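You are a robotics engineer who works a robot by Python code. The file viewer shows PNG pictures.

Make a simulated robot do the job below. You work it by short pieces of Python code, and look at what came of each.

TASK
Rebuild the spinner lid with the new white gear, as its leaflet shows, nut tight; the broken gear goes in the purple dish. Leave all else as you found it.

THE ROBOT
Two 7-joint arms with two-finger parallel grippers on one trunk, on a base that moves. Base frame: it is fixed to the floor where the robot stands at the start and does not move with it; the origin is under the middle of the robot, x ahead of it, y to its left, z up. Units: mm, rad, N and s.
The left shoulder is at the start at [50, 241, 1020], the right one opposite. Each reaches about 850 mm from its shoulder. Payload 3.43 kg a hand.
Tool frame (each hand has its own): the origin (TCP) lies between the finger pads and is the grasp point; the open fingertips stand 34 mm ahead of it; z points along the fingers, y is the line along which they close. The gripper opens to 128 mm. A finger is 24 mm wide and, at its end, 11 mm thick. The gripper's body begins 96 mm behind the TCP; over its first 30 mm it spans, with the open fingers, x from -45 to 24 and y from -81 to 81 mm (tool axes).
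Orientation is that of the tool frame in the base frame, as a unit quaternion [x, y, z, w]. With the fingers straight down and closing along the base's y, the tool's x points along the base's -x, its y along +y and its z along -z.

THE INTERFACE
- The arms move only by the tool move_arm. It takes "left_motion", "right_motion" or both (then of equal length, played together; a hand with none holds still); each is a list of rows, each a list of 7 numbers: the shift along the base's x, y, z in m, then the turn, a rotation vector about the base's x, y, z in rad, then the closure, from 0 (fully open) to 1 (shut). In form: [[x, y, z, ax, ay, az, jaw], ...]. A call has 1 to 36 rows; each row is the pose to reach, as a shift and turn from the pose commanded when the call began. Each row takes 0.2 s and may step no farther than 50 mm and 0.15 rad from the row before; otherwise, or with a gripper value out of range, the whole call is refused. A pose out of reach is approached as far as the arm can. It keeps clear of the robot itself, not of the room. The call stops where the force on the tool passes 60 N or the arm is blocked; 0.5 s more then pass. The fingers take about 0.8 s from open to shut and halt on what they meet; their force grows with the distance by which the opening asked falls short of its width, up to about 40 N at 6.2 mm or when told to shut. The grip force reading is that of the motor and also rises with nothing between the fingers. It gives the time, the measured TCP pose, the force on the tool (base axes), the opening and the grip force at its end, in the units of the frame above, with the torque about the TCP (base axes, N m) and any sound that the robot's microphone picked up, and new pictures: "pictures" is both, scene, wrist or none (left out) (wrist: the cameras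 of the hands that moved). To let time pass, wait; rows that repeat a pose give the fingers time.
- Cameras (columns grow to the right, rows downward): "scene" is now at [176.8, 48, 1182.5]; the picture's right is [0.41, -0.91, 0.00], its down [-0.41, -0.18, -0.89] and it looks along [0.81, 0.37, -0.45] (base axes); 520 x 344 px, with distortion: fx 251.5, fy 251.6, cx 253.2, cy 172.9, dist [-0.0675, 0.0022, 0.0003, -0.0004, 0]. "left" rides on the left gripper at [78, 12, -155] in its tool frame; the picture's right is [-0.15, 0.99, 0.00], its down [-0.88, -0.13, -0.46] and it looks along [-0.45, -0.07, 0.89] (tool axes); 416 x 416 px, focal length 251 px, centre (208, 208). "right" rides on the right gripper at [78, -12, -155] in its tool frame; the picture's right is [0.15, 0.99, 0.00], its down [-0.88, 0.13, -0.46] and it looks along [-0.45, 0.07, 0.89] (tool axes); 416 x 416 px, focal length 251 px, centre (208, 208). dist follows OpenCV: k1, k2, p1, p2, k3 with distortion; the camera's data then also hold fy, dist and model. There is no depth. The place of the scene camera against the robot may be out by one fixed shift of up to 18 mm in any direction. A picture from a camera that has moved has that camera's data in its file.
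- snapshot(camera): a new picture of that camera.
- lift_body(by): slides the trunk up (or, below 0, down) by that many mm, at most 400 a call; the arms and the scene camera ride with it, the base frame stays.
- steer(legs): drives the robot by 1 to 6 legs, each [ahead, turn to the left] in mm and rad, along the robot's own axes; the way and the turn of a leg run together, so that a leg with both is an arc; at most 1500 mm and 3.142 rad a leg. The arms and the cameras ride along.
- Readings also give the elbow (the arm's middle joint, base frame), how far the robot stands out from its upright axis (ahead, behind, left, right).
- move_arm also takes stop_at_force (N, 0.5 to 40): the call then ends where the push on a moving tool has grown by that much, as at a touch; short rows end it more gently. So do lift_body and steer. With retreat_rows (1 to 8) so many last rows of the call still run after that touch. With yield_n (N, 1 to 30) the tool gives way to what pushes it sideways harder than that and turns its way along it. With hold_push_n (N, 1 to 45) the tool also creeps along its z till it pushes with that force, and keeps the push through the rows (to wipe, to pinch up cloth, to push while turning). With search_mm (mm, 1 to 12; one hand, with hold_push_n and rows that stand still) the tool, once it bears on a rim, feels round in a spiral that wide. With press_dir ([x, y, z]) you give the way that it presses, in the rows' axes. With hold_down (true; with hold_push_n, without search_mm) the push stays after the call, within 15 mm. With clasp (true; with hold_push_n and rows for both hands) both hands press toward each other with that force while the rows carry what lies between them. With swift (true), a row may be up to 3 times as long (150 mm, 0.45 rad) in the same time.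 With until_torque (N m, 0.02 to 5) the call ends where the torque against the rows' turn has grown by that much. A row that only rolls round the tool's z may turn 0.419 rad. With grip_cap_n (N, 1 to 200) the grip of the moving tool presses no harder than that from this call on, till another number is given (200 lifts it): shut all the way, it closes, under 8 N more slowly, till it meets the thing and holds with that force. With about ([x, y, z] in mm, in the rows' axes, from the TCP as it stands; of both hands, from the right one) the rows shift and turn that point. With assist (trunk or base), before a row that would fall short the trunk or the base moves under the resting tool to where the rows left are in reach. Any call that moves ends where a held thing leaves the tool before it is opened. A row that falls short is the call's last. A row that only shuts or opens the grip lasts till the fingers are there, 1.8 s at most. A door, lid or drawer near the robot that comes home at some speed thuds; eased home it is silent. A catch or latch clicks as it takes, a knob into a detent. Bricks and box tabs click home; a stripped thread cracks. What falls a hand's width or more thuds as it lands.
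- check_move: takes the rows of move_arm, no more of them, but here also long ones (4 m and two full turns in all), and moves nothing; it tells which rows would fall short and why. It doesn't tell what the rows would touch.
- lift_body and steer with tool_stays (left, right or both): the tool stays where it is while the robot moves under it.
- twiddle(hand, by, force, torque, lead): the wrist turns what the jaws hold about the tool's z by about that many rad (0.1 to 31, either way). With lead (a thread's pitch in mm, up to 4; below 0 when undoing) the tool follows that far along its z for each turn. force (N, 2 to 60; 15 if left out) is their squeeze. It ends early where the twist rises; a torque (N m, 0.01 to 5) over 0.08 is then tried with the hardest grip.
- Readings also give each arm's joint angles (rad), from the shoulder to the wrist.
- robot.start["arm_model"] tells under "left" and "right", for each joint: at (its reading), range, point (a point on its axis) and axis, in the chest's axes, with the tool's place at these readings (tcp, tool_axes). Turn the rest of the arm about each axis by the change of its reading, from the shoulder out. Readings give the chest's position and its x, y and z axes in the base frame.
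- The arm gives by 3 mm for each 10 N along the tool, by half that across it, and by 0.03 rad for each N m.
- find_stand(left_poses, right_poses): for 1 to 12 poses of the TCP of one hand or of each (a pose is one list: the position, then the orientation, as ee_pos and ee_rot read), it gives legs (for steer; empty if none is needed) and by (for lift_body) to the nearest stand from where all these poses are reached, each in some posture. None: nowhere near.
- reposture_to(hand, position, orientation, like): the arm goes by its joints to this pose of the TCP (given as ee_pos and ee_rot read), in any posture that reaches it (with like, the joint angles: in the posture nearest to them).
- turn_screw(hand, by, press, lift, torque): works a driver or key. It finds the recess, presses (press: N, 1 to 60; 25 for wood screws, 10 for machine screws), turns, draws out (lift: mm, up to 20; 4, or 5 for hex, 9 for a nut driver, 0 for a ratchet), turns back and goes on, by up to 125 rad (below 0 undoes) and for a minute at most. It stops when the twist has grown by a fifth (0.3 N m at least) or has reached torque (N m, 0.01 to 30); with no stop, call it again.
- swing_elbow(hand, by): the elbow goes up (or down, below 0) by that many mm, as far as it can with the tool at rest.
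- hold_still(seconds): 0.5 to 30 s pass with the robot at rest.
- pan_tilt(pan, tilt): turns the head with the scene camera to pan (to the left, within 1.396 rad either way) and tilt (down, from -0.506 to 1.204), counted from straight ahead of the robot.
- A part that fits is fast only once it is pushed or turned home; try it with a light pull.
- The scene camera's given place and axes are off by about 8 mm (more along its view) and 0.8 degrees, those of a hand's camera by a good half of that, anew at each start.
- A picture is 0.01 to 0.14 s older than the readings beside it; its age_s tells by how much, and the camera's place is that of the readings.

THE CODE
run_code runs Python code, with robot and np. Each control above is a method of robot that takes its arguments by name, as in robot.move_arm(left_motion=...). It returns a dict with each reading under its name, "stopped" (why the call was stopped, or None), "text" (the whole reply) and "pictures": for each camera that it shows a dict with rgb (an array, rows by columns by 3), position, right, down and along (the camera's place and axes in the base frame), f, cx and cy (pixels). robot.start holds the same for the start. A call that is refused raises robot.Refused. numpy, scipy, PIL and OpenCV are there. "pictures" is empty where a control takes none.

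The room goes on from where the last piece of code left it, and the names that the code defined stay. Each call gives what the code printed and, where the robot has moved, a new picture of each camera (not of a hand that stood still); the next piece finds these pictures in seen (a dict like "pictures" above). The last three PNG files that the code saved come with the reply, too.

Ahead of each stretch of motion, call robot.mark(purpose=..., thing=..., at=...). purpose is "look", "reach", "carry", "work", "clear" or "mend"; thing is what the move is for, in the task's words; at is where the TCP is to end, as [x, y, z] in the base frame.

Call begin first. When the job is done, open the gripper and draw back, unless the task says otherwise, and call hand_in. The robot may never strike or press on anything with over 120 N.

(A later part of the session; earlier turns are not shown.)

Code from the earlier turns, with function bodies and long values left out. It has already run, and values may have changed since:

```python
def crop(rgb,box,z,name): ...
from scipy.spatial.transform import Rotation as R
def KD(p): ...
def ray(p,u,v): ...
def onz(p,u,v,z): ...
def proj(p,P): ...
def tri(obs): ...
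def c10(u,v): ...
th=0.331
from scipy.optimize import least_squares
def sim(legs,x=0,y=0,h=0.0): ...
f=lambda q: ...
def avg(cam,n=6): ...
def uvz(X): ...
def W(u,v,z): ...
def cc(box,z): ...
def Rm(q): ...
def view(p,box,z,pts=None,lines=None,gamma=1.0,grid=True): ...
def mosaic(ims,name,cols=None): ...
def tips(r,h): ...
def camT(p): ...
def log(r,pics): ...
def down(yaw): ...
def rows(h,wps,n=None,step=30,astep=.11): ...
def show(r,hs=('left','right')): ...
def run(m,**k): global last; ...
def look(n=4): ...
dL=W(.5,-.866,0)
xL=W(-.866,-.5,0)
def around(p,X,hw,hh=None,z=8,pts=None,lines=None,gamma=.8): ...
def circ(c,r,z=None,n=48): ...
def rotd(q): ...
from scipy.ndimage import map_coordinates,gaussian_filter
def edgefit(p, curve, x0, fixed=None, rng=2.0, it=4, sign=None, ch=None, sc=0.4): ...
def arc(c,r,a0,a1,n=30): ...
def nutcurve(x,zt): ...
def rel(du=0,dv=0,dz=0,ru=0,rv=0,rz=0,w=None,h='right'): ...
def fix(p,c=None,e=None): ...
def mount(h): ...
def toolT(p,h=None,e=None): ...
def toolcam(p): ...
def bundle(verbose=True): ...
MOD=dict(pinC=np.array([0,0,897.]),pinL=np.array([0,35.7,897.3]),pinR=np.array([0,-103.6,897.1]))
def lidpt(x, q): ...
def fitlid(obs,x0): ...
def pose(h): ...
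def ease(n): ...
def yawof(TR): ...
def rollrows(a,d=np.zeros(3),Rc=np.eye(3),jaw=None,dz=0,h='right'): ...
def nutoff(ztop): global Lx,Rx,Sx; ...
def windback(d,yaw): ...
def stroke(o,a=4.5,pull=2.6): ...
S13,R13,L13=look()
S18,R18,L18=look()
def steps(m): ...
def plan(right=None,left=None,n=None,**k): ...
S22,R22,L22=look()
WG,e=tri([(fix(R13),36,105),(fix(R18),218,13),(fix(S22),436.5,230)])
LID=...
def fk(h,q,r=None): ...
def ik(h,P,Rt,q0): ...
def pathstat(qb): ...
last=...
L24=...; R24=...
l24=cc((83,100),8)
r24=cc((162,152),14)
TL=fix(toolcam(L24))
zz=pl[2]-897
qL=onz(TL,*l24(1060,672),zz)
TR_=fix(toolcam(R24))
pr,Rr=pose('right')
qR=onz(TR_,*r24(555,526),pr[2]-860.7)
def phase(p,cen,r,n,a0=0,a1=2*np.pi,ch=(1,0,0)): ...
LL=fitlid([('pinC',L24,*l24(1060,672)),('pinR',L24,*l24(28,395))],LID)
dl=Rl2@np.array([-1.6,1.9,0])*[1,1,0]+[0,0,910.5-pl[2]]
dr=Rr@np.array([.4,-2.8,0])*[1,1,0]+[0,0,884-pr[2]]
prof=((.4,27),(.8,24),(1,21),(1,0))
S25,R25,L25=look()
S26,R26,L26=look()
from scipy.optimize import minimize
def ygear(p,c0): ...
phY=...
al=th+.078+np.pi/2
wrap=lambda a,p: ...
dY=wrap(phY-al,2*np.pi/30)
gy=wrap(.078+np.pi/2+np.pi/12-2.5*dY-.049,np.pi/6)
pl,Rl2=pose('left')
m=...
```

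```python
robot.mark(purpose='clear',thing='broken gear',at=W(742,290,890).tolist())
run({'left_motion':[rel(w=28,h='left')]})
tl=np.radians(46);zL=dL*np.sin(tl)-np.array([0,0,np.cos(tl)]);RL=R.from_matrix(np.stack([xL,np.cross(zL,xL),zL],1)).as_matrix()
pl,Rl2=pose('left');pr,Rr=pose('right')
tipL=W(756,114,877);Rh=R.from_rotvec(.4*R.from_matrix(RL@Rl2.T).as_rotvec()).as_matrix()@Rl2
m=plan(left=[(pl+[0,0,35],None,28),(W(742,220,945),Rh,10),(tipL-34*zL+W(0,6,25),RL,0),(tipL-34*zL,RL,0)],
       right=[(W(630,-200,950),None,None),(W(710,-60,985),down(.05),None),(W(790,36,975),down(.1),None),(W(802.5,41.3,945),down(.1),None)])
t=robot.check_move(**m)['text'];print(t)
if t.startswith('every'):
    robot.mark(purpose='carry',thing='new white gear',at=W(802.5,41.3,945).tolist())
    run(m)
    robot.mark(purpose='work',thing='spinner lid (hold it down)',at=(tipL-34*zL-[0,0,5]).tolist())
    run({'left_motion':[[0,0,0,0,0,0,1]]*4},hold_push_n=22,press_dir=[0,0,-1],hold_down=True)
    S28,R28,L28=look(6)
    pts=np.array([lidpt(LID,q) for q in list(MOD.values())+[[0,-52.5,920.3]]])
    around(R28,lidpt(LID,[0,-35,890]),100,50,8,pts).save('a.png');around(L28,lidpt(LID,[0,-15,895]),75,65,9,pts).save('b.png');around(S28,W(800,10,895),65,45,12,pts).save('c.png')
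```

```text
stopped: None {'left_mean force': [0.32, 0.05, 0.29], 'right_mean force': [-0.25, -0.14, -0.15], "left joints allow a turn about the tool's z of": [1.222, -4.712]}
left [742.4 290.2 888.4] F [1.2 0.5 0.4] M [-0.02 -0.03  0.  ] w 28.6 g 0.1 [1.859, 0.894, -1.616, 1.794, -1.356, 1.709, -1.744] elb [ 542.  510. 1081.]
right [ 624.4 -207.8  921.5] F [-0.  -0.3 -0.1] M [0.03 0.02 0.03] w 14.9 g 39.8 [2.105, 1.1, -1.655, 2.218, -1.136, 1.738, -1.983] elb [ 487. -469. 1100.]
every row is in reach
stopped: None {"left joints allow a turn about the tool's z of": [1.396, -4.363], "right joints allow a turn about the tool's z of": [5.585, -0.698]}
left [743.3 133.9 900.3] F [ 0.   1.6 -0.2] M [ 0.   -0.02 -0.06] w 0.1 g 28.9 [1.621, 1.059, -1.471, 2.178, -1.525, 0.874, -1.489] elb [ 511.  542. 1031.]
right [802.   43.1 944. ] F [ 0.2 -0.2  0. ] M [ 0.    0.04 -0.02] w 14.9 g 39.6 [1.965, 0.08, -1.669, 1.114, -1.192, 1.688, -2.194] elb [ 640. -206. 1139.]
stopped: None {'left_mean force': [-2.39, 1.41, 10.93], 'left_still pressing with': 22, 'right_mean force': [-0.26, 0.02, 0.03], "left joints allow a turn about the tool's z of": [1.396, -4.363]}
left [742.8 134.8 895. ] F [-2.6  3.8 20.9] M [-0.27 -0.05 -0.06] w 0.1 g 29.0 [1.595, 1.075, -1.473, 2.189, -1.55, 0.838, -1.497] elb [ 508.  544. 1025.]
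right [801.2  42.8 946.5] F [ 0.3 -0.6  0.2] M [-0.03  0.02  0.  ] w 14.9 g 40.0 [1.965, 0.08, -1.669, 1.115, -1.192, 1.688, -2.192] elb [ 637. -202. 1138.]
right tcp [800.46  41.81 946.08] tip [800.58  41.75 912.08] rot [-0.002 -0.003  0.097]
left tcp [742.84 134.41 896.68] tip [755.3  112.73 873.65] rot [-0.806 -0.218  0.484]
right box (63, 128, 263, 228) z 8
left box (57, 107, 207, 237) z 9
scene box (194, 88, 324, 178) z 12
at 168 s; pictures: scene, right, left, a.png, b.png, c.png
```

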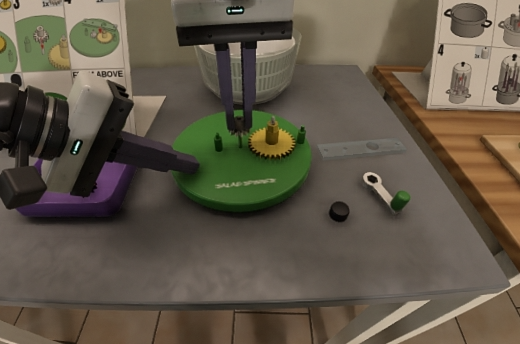

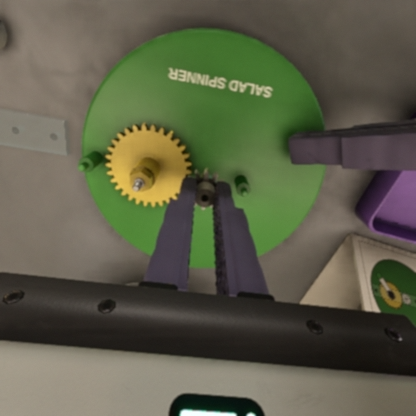

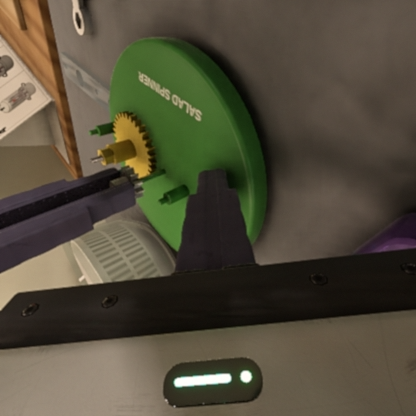

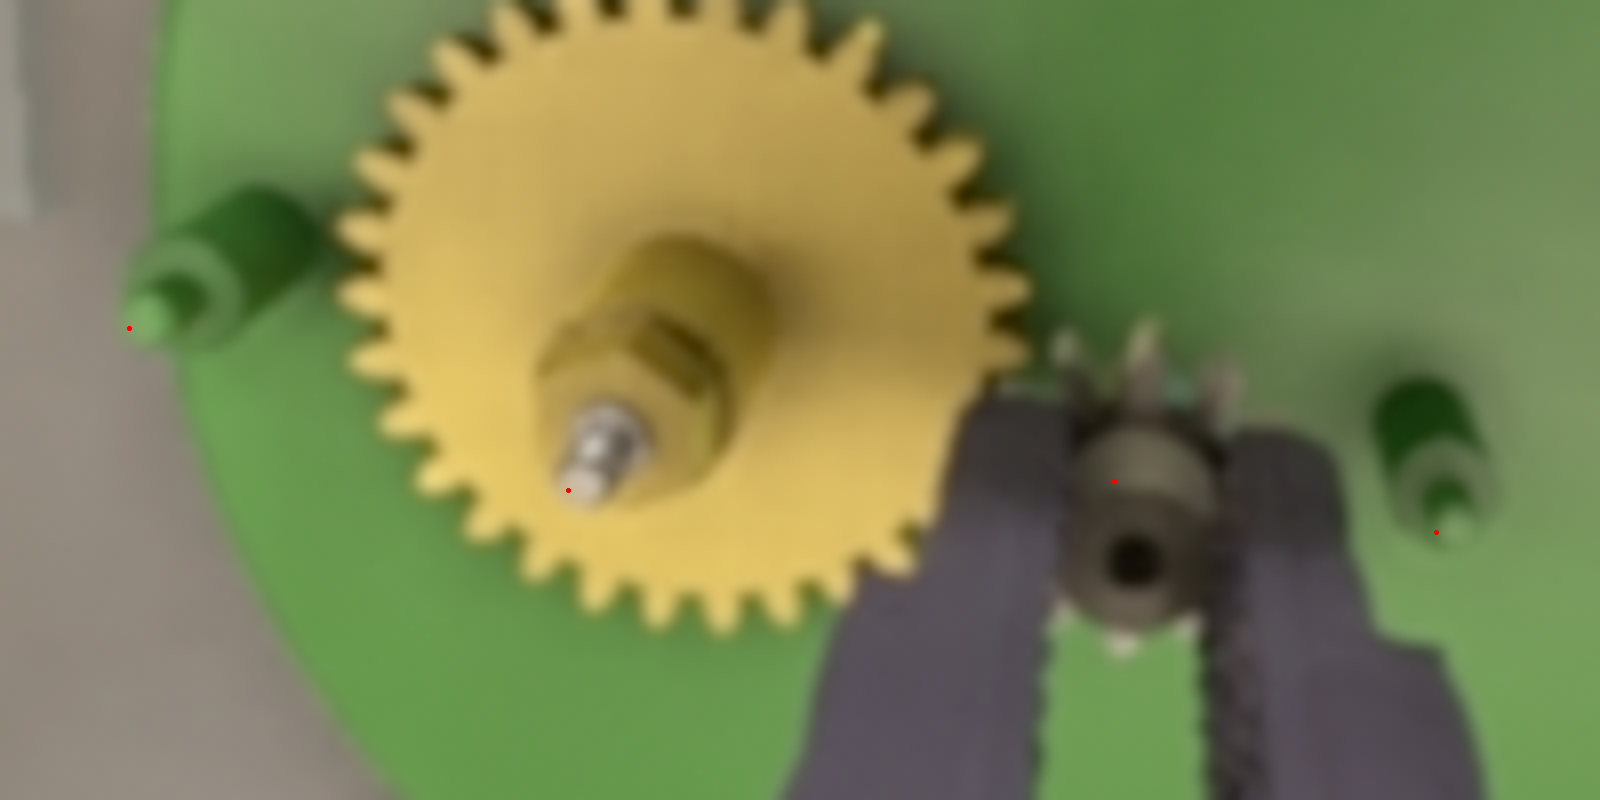

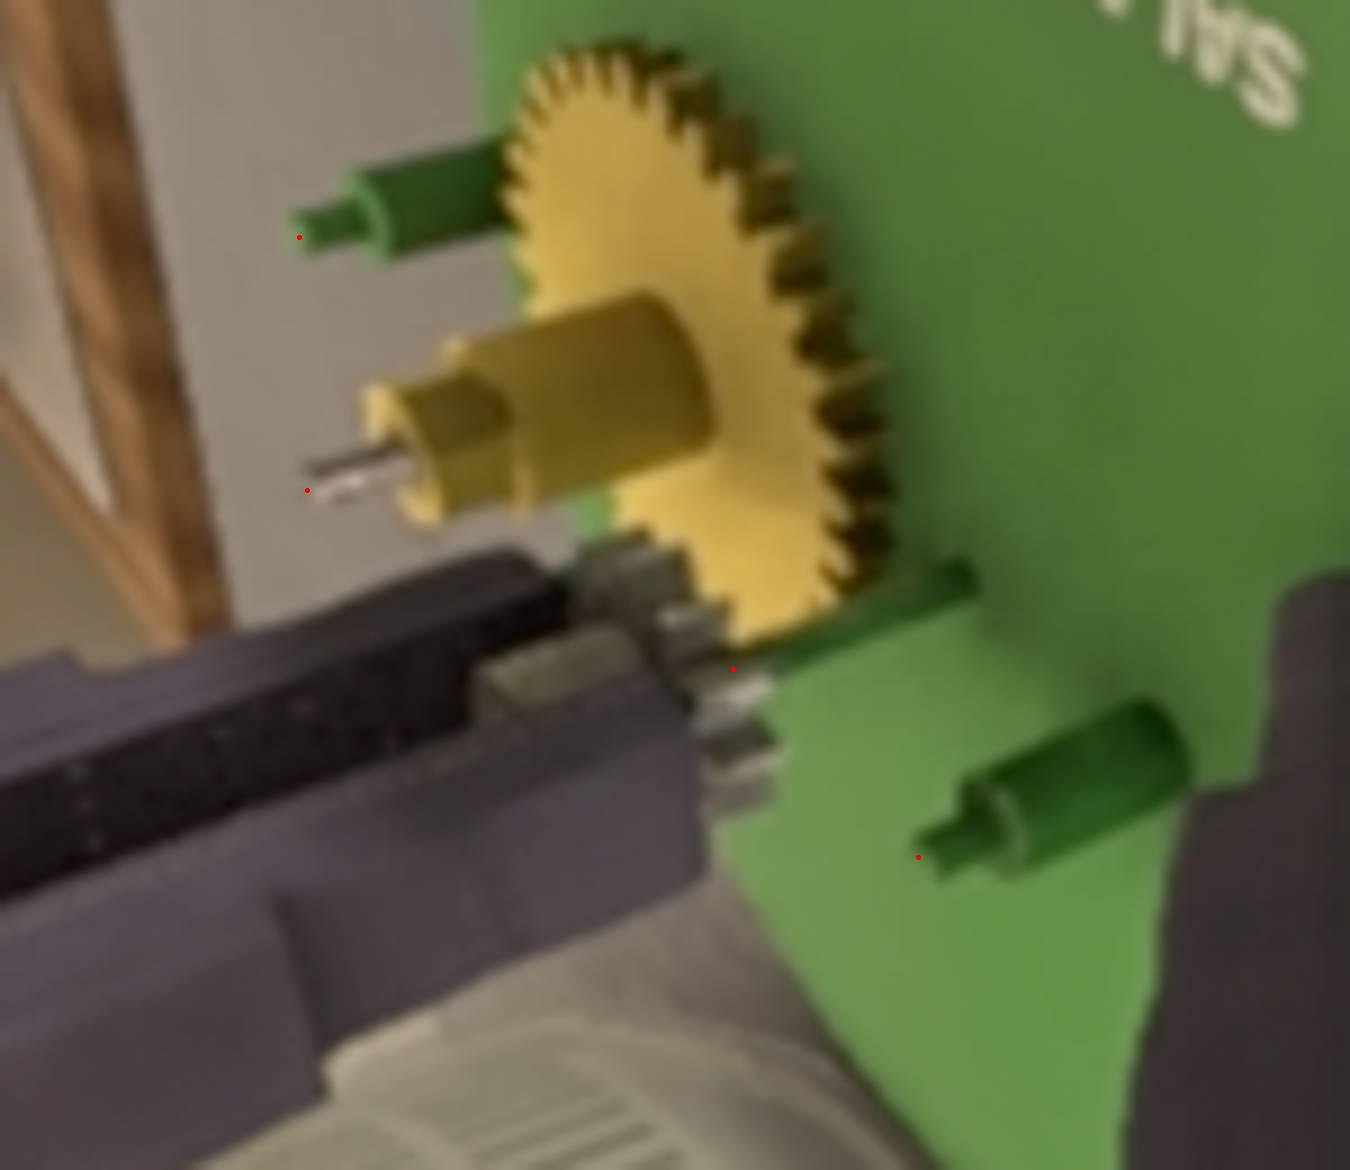

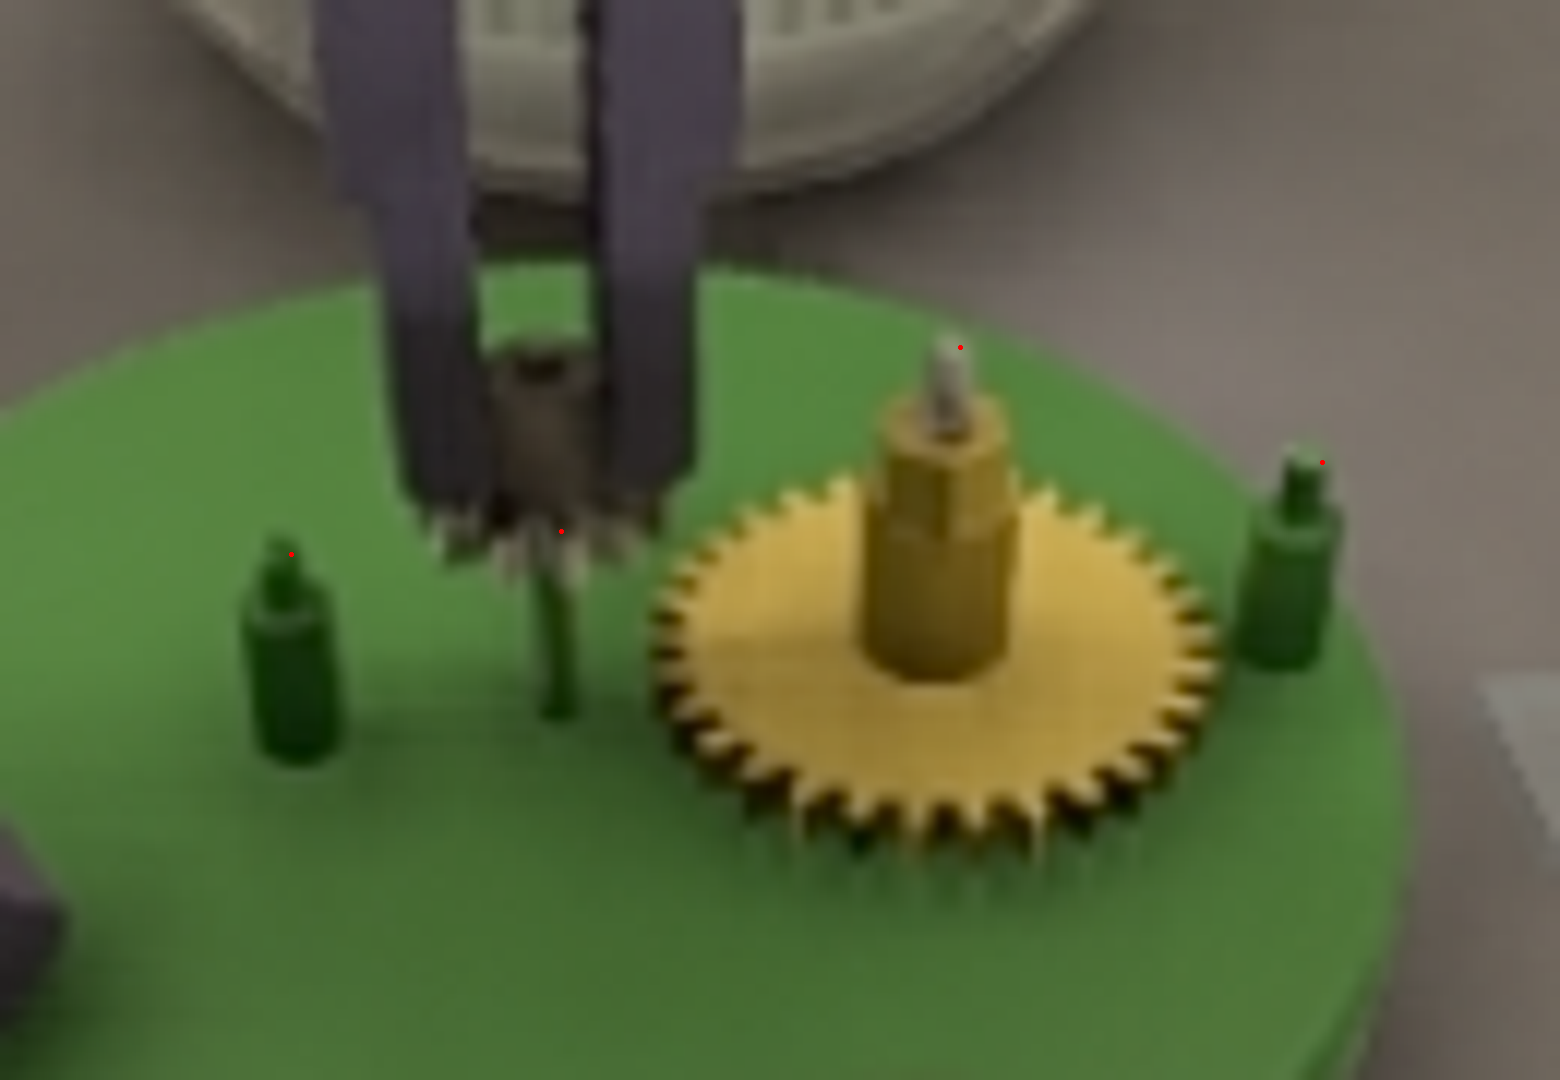

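```python
MOD['pinL']=np.array([0,35.9,897.]);MOD['pinR']=np.array([0,-103.6,897.]);MOD['stud']=np.array([0,-52.5,920.]);MOD['shL']=np.array([0,35.9,887.3]);MOD['shR']=np.array([0,-103.6,887.3]);MOD['baseC']=np.array([0,0,865.3])
def fitlid4(obs,x0,dz0=0,sz=.6):
    f=lambda x:np.r_[np.concatenate([proj(fix(p),lidpt(x,MOD[n]))-[u,v] for n,p,u,v in obs])/.3,(x[3]-dz0)/sz]
    so=least_squares(f,np.r_[x0[:3],0]);print('lid',so.x,'res',(so.fun[:-1]*.3).round(1));return so.x
r28=cc((63,128),8);l28=cc((57,107),9);s28=cc((194,88),12)
x=fitlid4([('pinL',R28,*r28(1455,524)),('stud',R28,*r28(582,483)),('pinR',R28,*r28(150,320)),('shR',R28,*r28(186,292)),('shL',R28,*r28(1444,490))],LID)
Tp,TR=toolT(R28);T=fix(toolcam(R28))
hole=onz(T,*r28(1133,560),23.6);print('hole in tool',hole,'world',uvz(Tp+TR@(hole+[0,0,20])))
cY,(phY,am)=ygear(R28,lidpt(x,[0,-52.5,873.5]));print(uvz(cY),uvz(lidpt(x,[0,-52.5,873.5])),phY)
print('teeth',onz(T,*r28(1122,657),35.6),onz(T,*r28(1148,320),43.6))
xs=fitlid4([('pinL',S28,*s28(279,545)),('stud',S28,*s28(949,340)),('pinR',S28,*s28(1305,456)),('baseC',S28,*s28(560,708))],LID)
print('hole by scene',uvz(onz(fix(S28),*s28(541,367),946.2-23.6+xs[3])))
xl=fitlid4([('pinL',L28,*l28(925,858)),('stud',L28,*l28(314,485)),('pinR',L28,*l28(301,230)),('baseC',L28,*l28(964,579))],LID)
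gb=Tp+TR@hole+lidpt(xl,[0,0,897])-lidpt(x,[0,0,897])
ln=[circ(gb,8),circ(gb-[0,0,12],8),circ(gb-[0,0,12],17.5),circ(gb-[0,0,20],17.5),np.array([lidpt(xl,[0,0,865]),lidpt(xl,[0,0,930])])]
around(L28,lidpt(LID,[0,0,900]),40,30,18,None,ln).save('a.png')
```

```text
lid [801.524  41.648   0.081  -0.056] res [-0.1  0.   0.7 -0.2 -0.5  0.1 -0.   0.1 -0.1 -0. ]
hole in tool [ 0.66   0.009 23.6  ] world [799.953  41.683 902.479]
[805.644 -10.487 873.5  ] [805.757 -10.681 873.444] -0.03907503898914367
teeth [-16.099   1.208  35.6  ] [18.235 -1.139 43.6  ]
lid [804.904  41.702   0.079  -0.052] res [-0.   0.2 -0.2  0.1  0.2 -0.1  0.  -0.3]
hole by scene [803.094  41.605 922.548]
lid [803.526  39.517   0.069  -0.563] res [-0.3  0.2 -0.2  0.1  0.   0.   0.4 -0.3]
left box (95, 152, 175, 212) z 18
at 168 s; pictures: a.png
```

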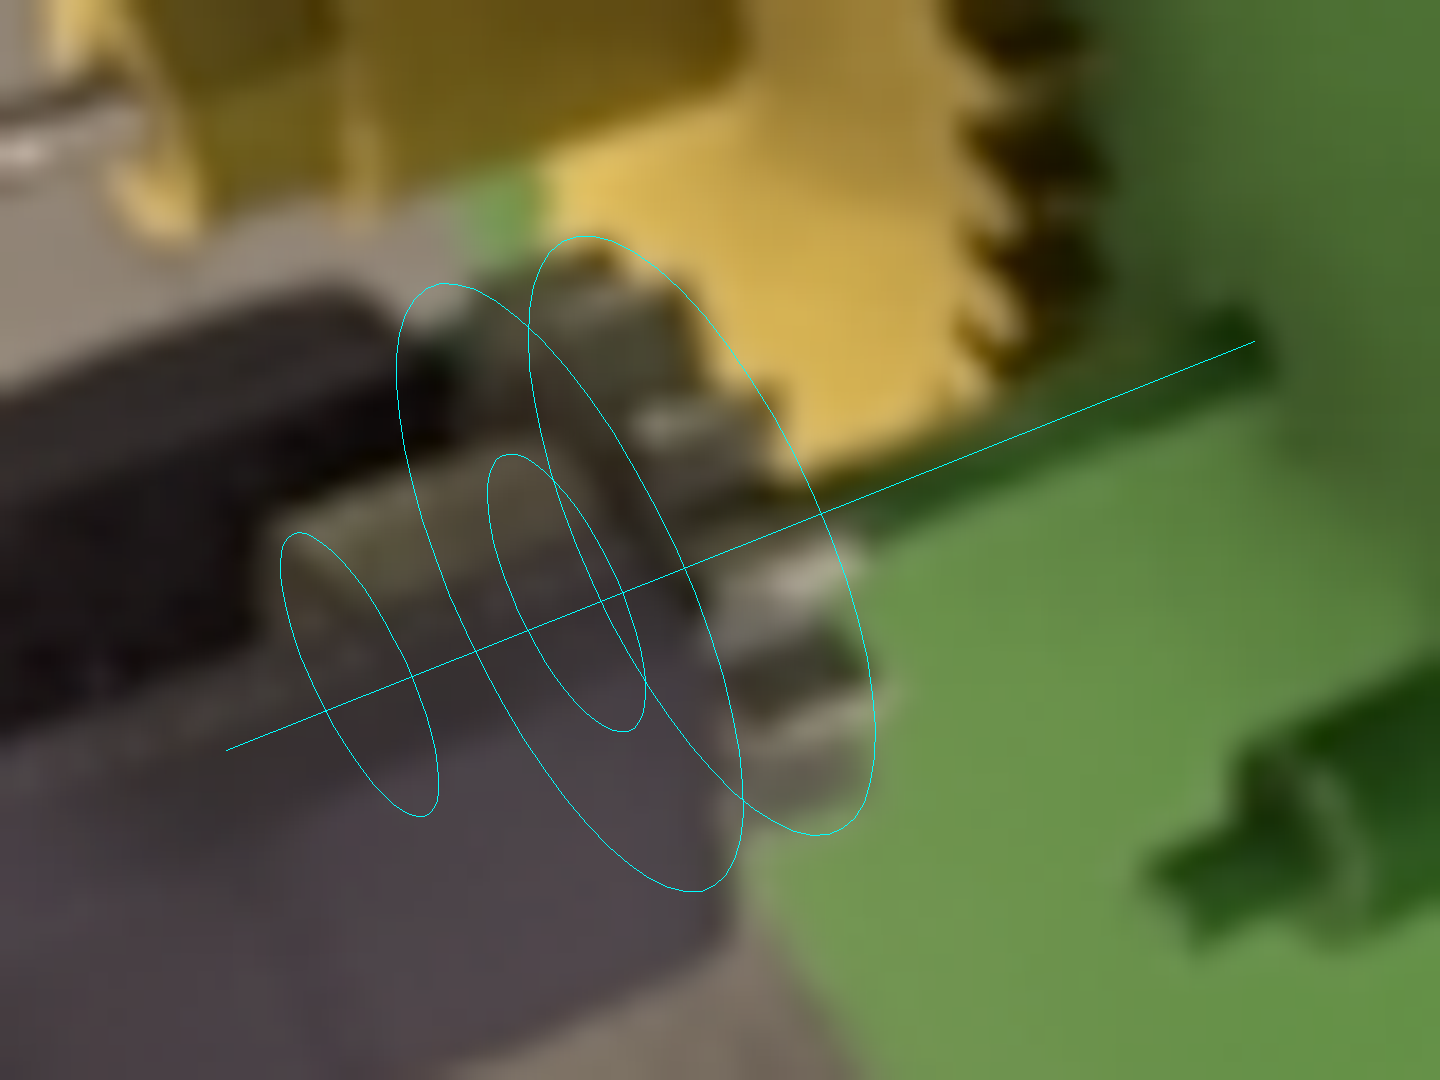

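```python
robot.mark(purpose='carry',thing='new white gear',at=W(802.7,42.3,909).tolist())
run({'right_motion':[rel(1.6,0,-3.5,0,0,.01)]})
offY=lidpt(x,[0,0,897])-cY
def gearerr():
    global Sx,Rx,Lx
    Sx,Rx,Lx=look(6);Tp,TR=toolT(Rx);dz=(last['right_ee_pos'][2]-Tp[2])/2;Rx['e']=np.array([0,0,dz,0,0,0]);Tp,TR=toolT(Rx)
    c2,(ph,am)=ygear(Rx,cY);e=c2+offY-(Tp+TR@(hole+[0,0,20]));print('pin - bore',uvz(e),ph,dz)
    gb=lidpt(xl,[0,0,897]);mosaic([around(Lx,gb,40,30,12),around(Sx,gb,40,30,12)],'a.png',1);return e
e=gearerr()
```

```text
stopped: None {'left_still pressing with': 22, "right joints allow a turn about the tool's z of": [5.585, -0.698]}
left [742.8 134.8 894.9] F [-2.2  3.5 21.2] M [-0.31 -0.05 -0.04] w 0.1 g 28.9 [1.593, 1.075, -1.473, 2.189, -1.55, 0.836, -1.497] elb [ 508.  544. 1025.]
right [803.1  41.  942.2] F [ 0.2 -0.2 -0.3] M [ 0.01 -0.03  0.02] w 14.9 g 39.5 [1.958, 0.08, -1.67, 1.11, -1.199, 1.682, -2.208] elb [ 636. -206. 1139.]
right tcp [803.61  41.94 941.65] tip [803.76  41.87 907.65] rot [-0.002 -0.004  0.108]
left tcp [742.82 134.41 896.74] tip [755.3  112.7  873.74] rot [-0.808 -0.218  0.484]
pin - bore [-1.272  0.514 -1.378] -0.037943873602111135 0.2759094442442347
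left box (98, 151, 178, 211) z 12
scene box (201, 102, 281, 162) z 12
at 169 s; pictures: scene, right, a.png
```

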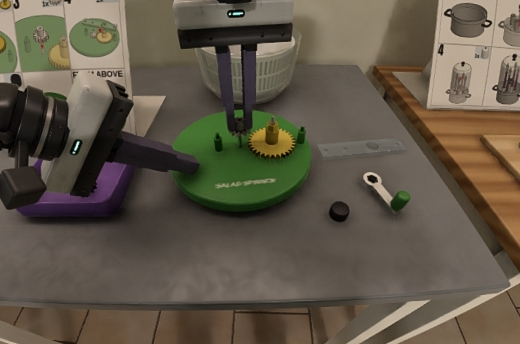

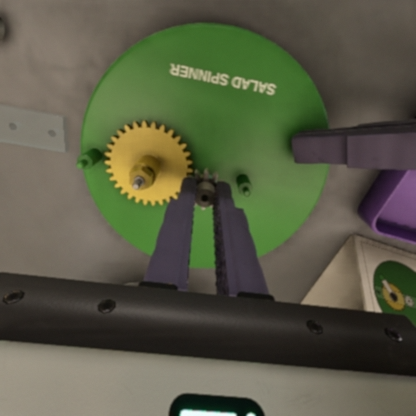

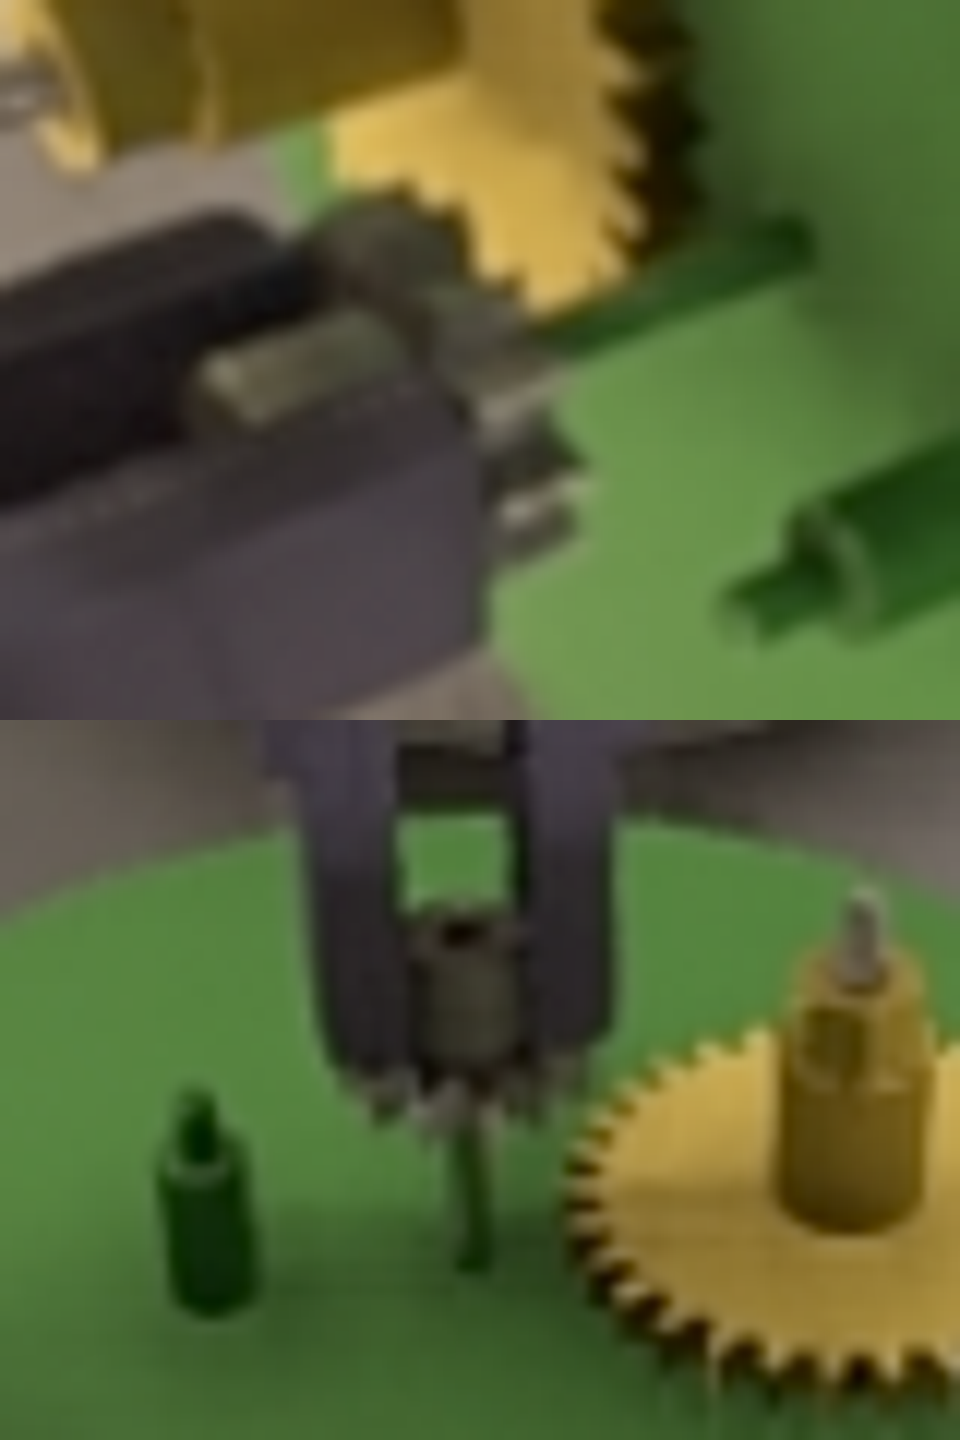

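```python
run({'right_motion':[rel(-1.0,.4,-.4)]})
e=gearerr()
```

```text
stopped: None {'left_still pressing with': 22, "right joints allow a turn about the tool's z of": [5.585, -0.698]}
left [742.8 134.8 894.9] F [-2.8  3.4 21.3] M [-0.26 -0.03 -0.04] w 0.1 g 28.3 [1.593, 1.075, -1.473, 2.189, -1.55, 0.836, -1.497] elb [ 508.  544. 1025.]
right [802.2  42.9 942.2] F [-0.1 -0.6 -0.5] M [0.04 0.04 0.01] w 14.9 g 39.7 [1.958, 0.079, -1.67, 1.114, -1.199, 1.681, -2.201] elb [ 636. -206. 1139.]
right tcp [801.59  43.91 943.09] tip [801.77  43.8  909.09] rot [-0.003 -0.005  0.108]
left tcp [742.82 134.41 896.74] tip [755.3  112.7  873.74] rot [-0.808 -0.218  0.484]
pin - bore [ 0.442 -1.011 -2.097] -0.03731754230829168 -0.4429323241284351
left box (98, 151, 178, 211) z 12
scene box (201, 102, 281, 162) z 12
at 169 s; pictures: scene, a.png
```

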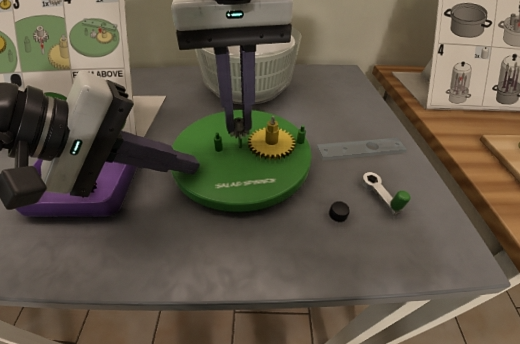

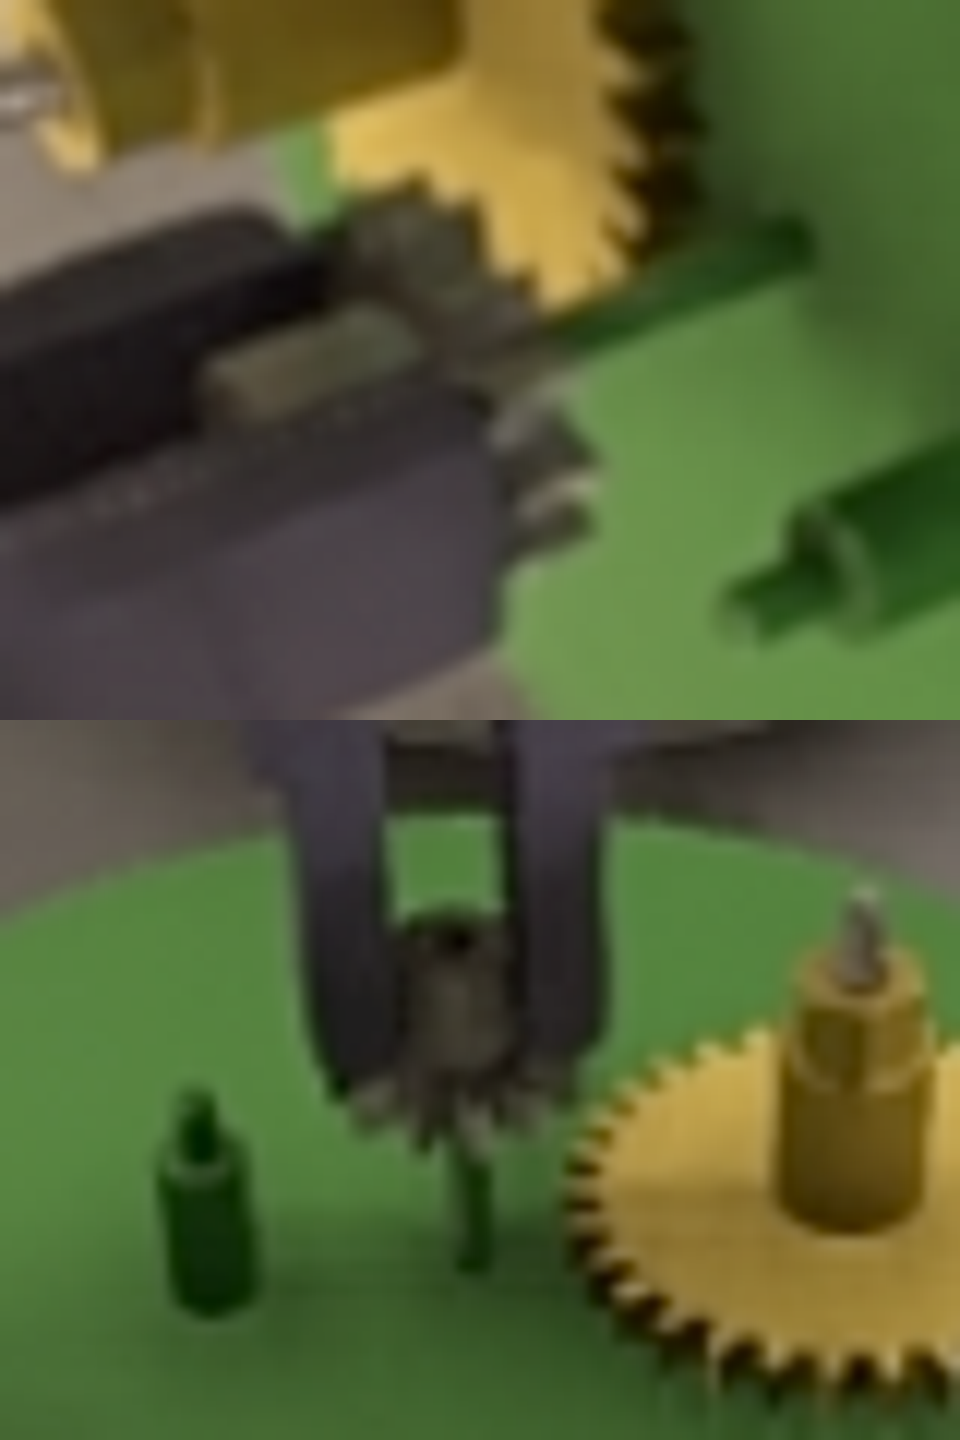

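```python
robot.mark(purpose='work',thing='new white gear (onto its pin)',at=W(802.7,42.3,909).tolist())
run({'right_motion':[rel(.1,-.4,-z) for z in(1,2.5,4,6,9,13,17,21)]},stop_at_force=5)
e=gearerr()
```

```text
stopped: None {'left_still pressing with': 22, "right joints allow a turn about the tool's z of": [5.585, -0.698]}
left [742.8 134.8 894.9] F [-3.3  2.5 21.8] M [-0.29 -0.1  -0.06] w 0.1 g 29.5 [1.593, 1.075, -1.473, 2.189, -1.55, 0.836, -1.497] elb [ 508.  544. 1025.]
right [801.8  42.1 921.5] F [0.3 0.1 0.1] M [-0.01  0.03  0.01] w 14.9 g 40.1 [1.927, 0.093, -1.684, 1.154, -1.218, 1.644, -2.185] elb [ 644. -208. 1130.]
right tcp [802.39  42.3  921.03] tip [802.53  42.24 887.03] rot [-0.002 -0.004  0.108]
left tcp [742.81 134.46 896.68] tip [755.28 112.75 873.68] rot [-0.807 -0.218  0.485]
pin - bore [-0.325  0.16  19.282] -0.03713565043329238 0.23540751051768893
left box (98, 151, 178, 211) z 12
scene box (201, 102, 281, 162) z 12
at 171 s; pictures: scene, right, a.png
```

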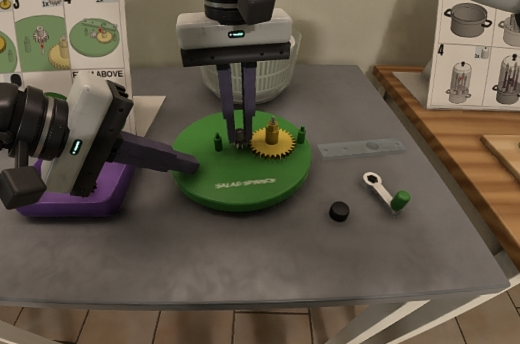

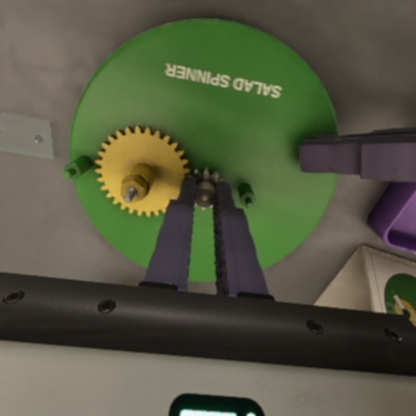

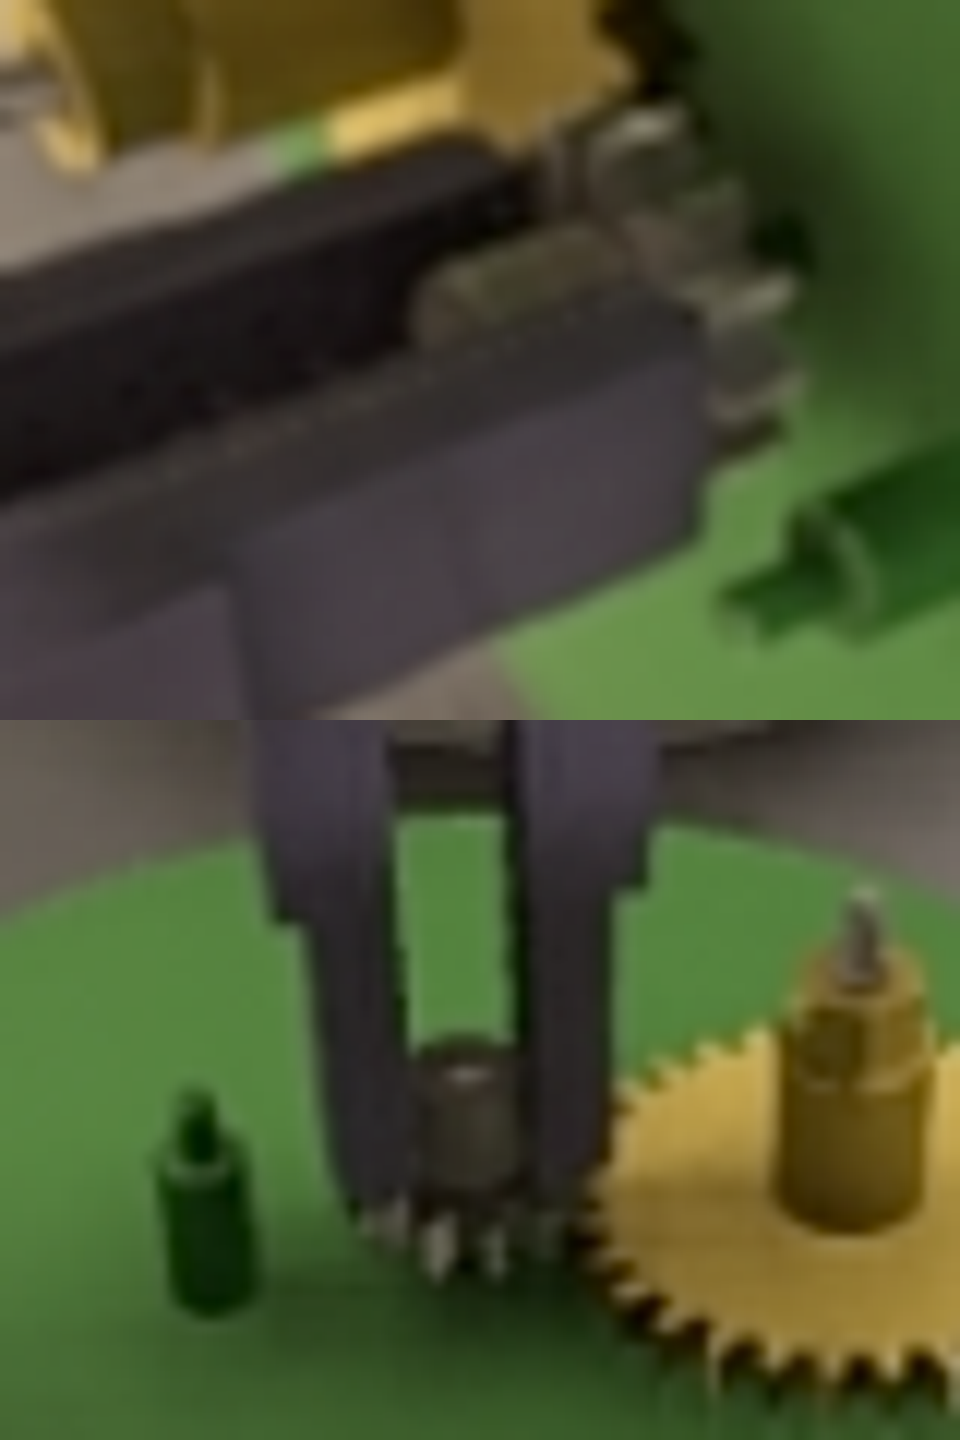

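```python
run({'right_motion':[rel(0,0,-z) for z in(3,5,7,9,11,13,15,17)]},stop_at_force=5)
e=gearerr()
```

```text
stopped: stopped in row 8 (right hand): the force on the tool changed by as much as was asked; the commanded pose now lies on the row's line, as far along as the tool got {'left_still pressing with': 22, "right joints allow a turn about the tool's z of": [5.585, -0.698], 'stopped in row 8 (right hand)': "the force on the tool changed by as much as was asked; the commanded pose now lies on the row's line, as far along as the tool got"}
left [742.8 134.8 894.9] F [-2.9  2.9 21.4] M [-0.29 -0.04 -0.06] w 0.1 g 29.5 [1.593, 1.075, -1.473, 2.189, -1.55, 0.836, -1.497] elb [ 508.  544. 1025.]
right [802.1  42.9 909.5] F [ 0.3 -0.1 -1. ] M [-0.02 -0.   -0.01] w 14.9 g 39.7 [1.909, 0.098, -1.691, 1.169, -1.232, 1.625, -2.178] elb [ 641. -210. 1122.]
right tcp [802.72  42.94 909.51] tip [802.88  42.94 875.51] rot [-0.    -0.005  0.105]
left tcp [742.83 134.46 896.71] tip [755.31 112.76 873.7 ] rot [-0.807 -0.219  0.485]
pin - bore [-0.906 -0.13  31.044] -0.04068294626650823 -0.0026605332249118874
left box (98, 151, 178, 211) z 12
scene box (201, 102, 281, 162) z 12
at 173 s; pictures: scene, right, a.png
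```

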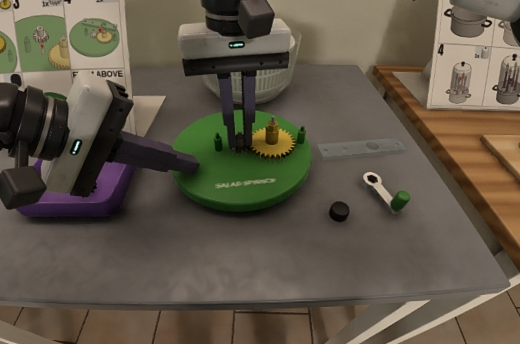

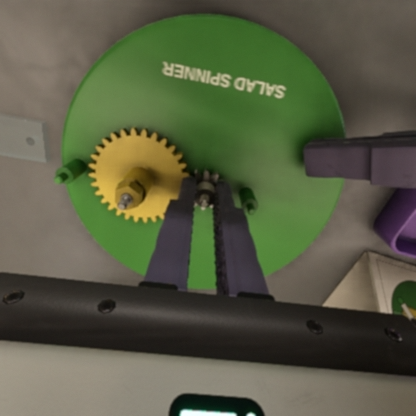

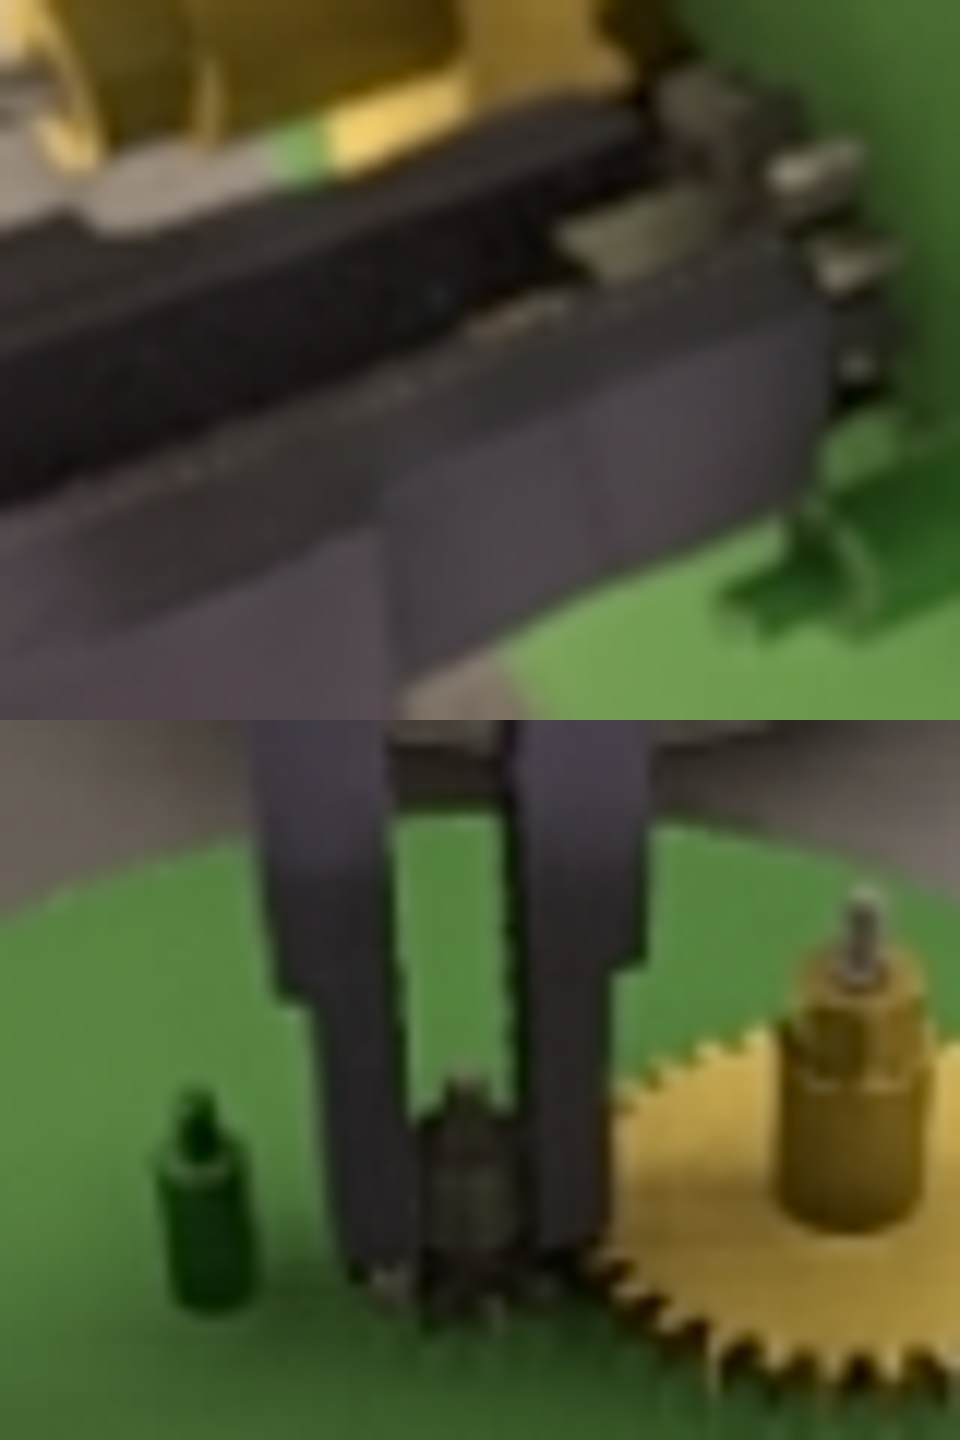

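```python
pr,Rr=pose('right')
robot.mark(purpose='clear',thing='new white gear',at=(pr+[0,0,55]).tolist())
run({'right_motion':[rel(w=23)]})
bp=W(811.8,-177.7,876)
m=plan(right=[(pr+[0,0,28],None,23),(pr+[0,0,58],None,23),(W(806,-40,985),down(-.4),40),(W(811,-160,960),down(-1.25),46),(bp+[0,0,30],down(-1.488),46),(bp,down(-1.488),46)],astep=.13)
t=robot.check_move(**m)['text'];print(t);steps(m)
if t.startswith('every'):
    robot.mark(purpose='reach',thing='bridge',at=bp.tolist())
    run(m)
    S29,R29,L29=look(6)
    mosaic([around(toolcam(p_),[8,0,26],45,112,6) for p_ in(R22,R29)],'a.png');around(L29,lidpt(LID,[0,-15,895]),75,65,9).save('b.png');around(S29,W(800,10,885),65,45,12).save('c.png')
```

```text
stopped: None {'left_mean force': [-3.55, 2.02, 21.25], 'left_still pressing with': 22, 'right_mean force': [0.08, -0.33, 0.18], "right joints allow a turn about the tool's z of": [5.585, -0.698]}
left [742.8 134.8 894.9] F [-2.9  3.8 20.9] M [-0.26 -0.04 -0.02] w 0.1 g 28.3 [1.593, 1.075, -1.473, 2.189, -1.55, 0.836, -1.497] elb [ 508.  544. 1025.]
right [802.2  42.8 909.4] F [0.8 0.4 0.6] M [-0.01 -0.03  0.02] w 22.6 g 0.0 [1.906, 0.094, -1.689, 1.159, -1.229, 1.63, -2.183] elb [ 642. -208. 1122.]
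every row is in reach
right_motion 21 0.02324582411184545 0.13942984346550108
stopped: None {'left_still pressing with': 22, "right joints allow a turn about the tool's z of": [4.014, -2.094]}
left [742.8 134.8 894.9] F [-2.7  3.3 20.9] M [-0.28 -0.06 -0.02] w 0.1 g 29.1 [1.593, 1.075, -1.473, 2.19, -1.552, 0.836, -1.496] elb [ 508.  544. 1025.]
right [ 810.2 -178.6  876.6] F [-0.3  0.6 -0.6] M [0.   0.   0.02] w 45.2 g 0.1 [1.986, 0.667, -1.904, 1.517, -1.251, 1.525, -0.859] elb [ 586. -376. 1120.]
right tcp [ 810.94 -177.99  875.58] tip [ 811.11 -178.13  841.58] rot [ 0.    -0.007 -1.486]
left tcp [742.82 134.49 896.68] tip [755.3  112.78 873.68] rot [-0.807 -0.218  0.485]
right box (161, 76, 251, 300) z 6
right box (161, 76, 251, 300) z 6
left box (57, 107, 207, 237) z 9
scene box (194, 93, 324, 183) z 12
at 179 s; pictures: scene, right, a.png, b.png, c.png
```

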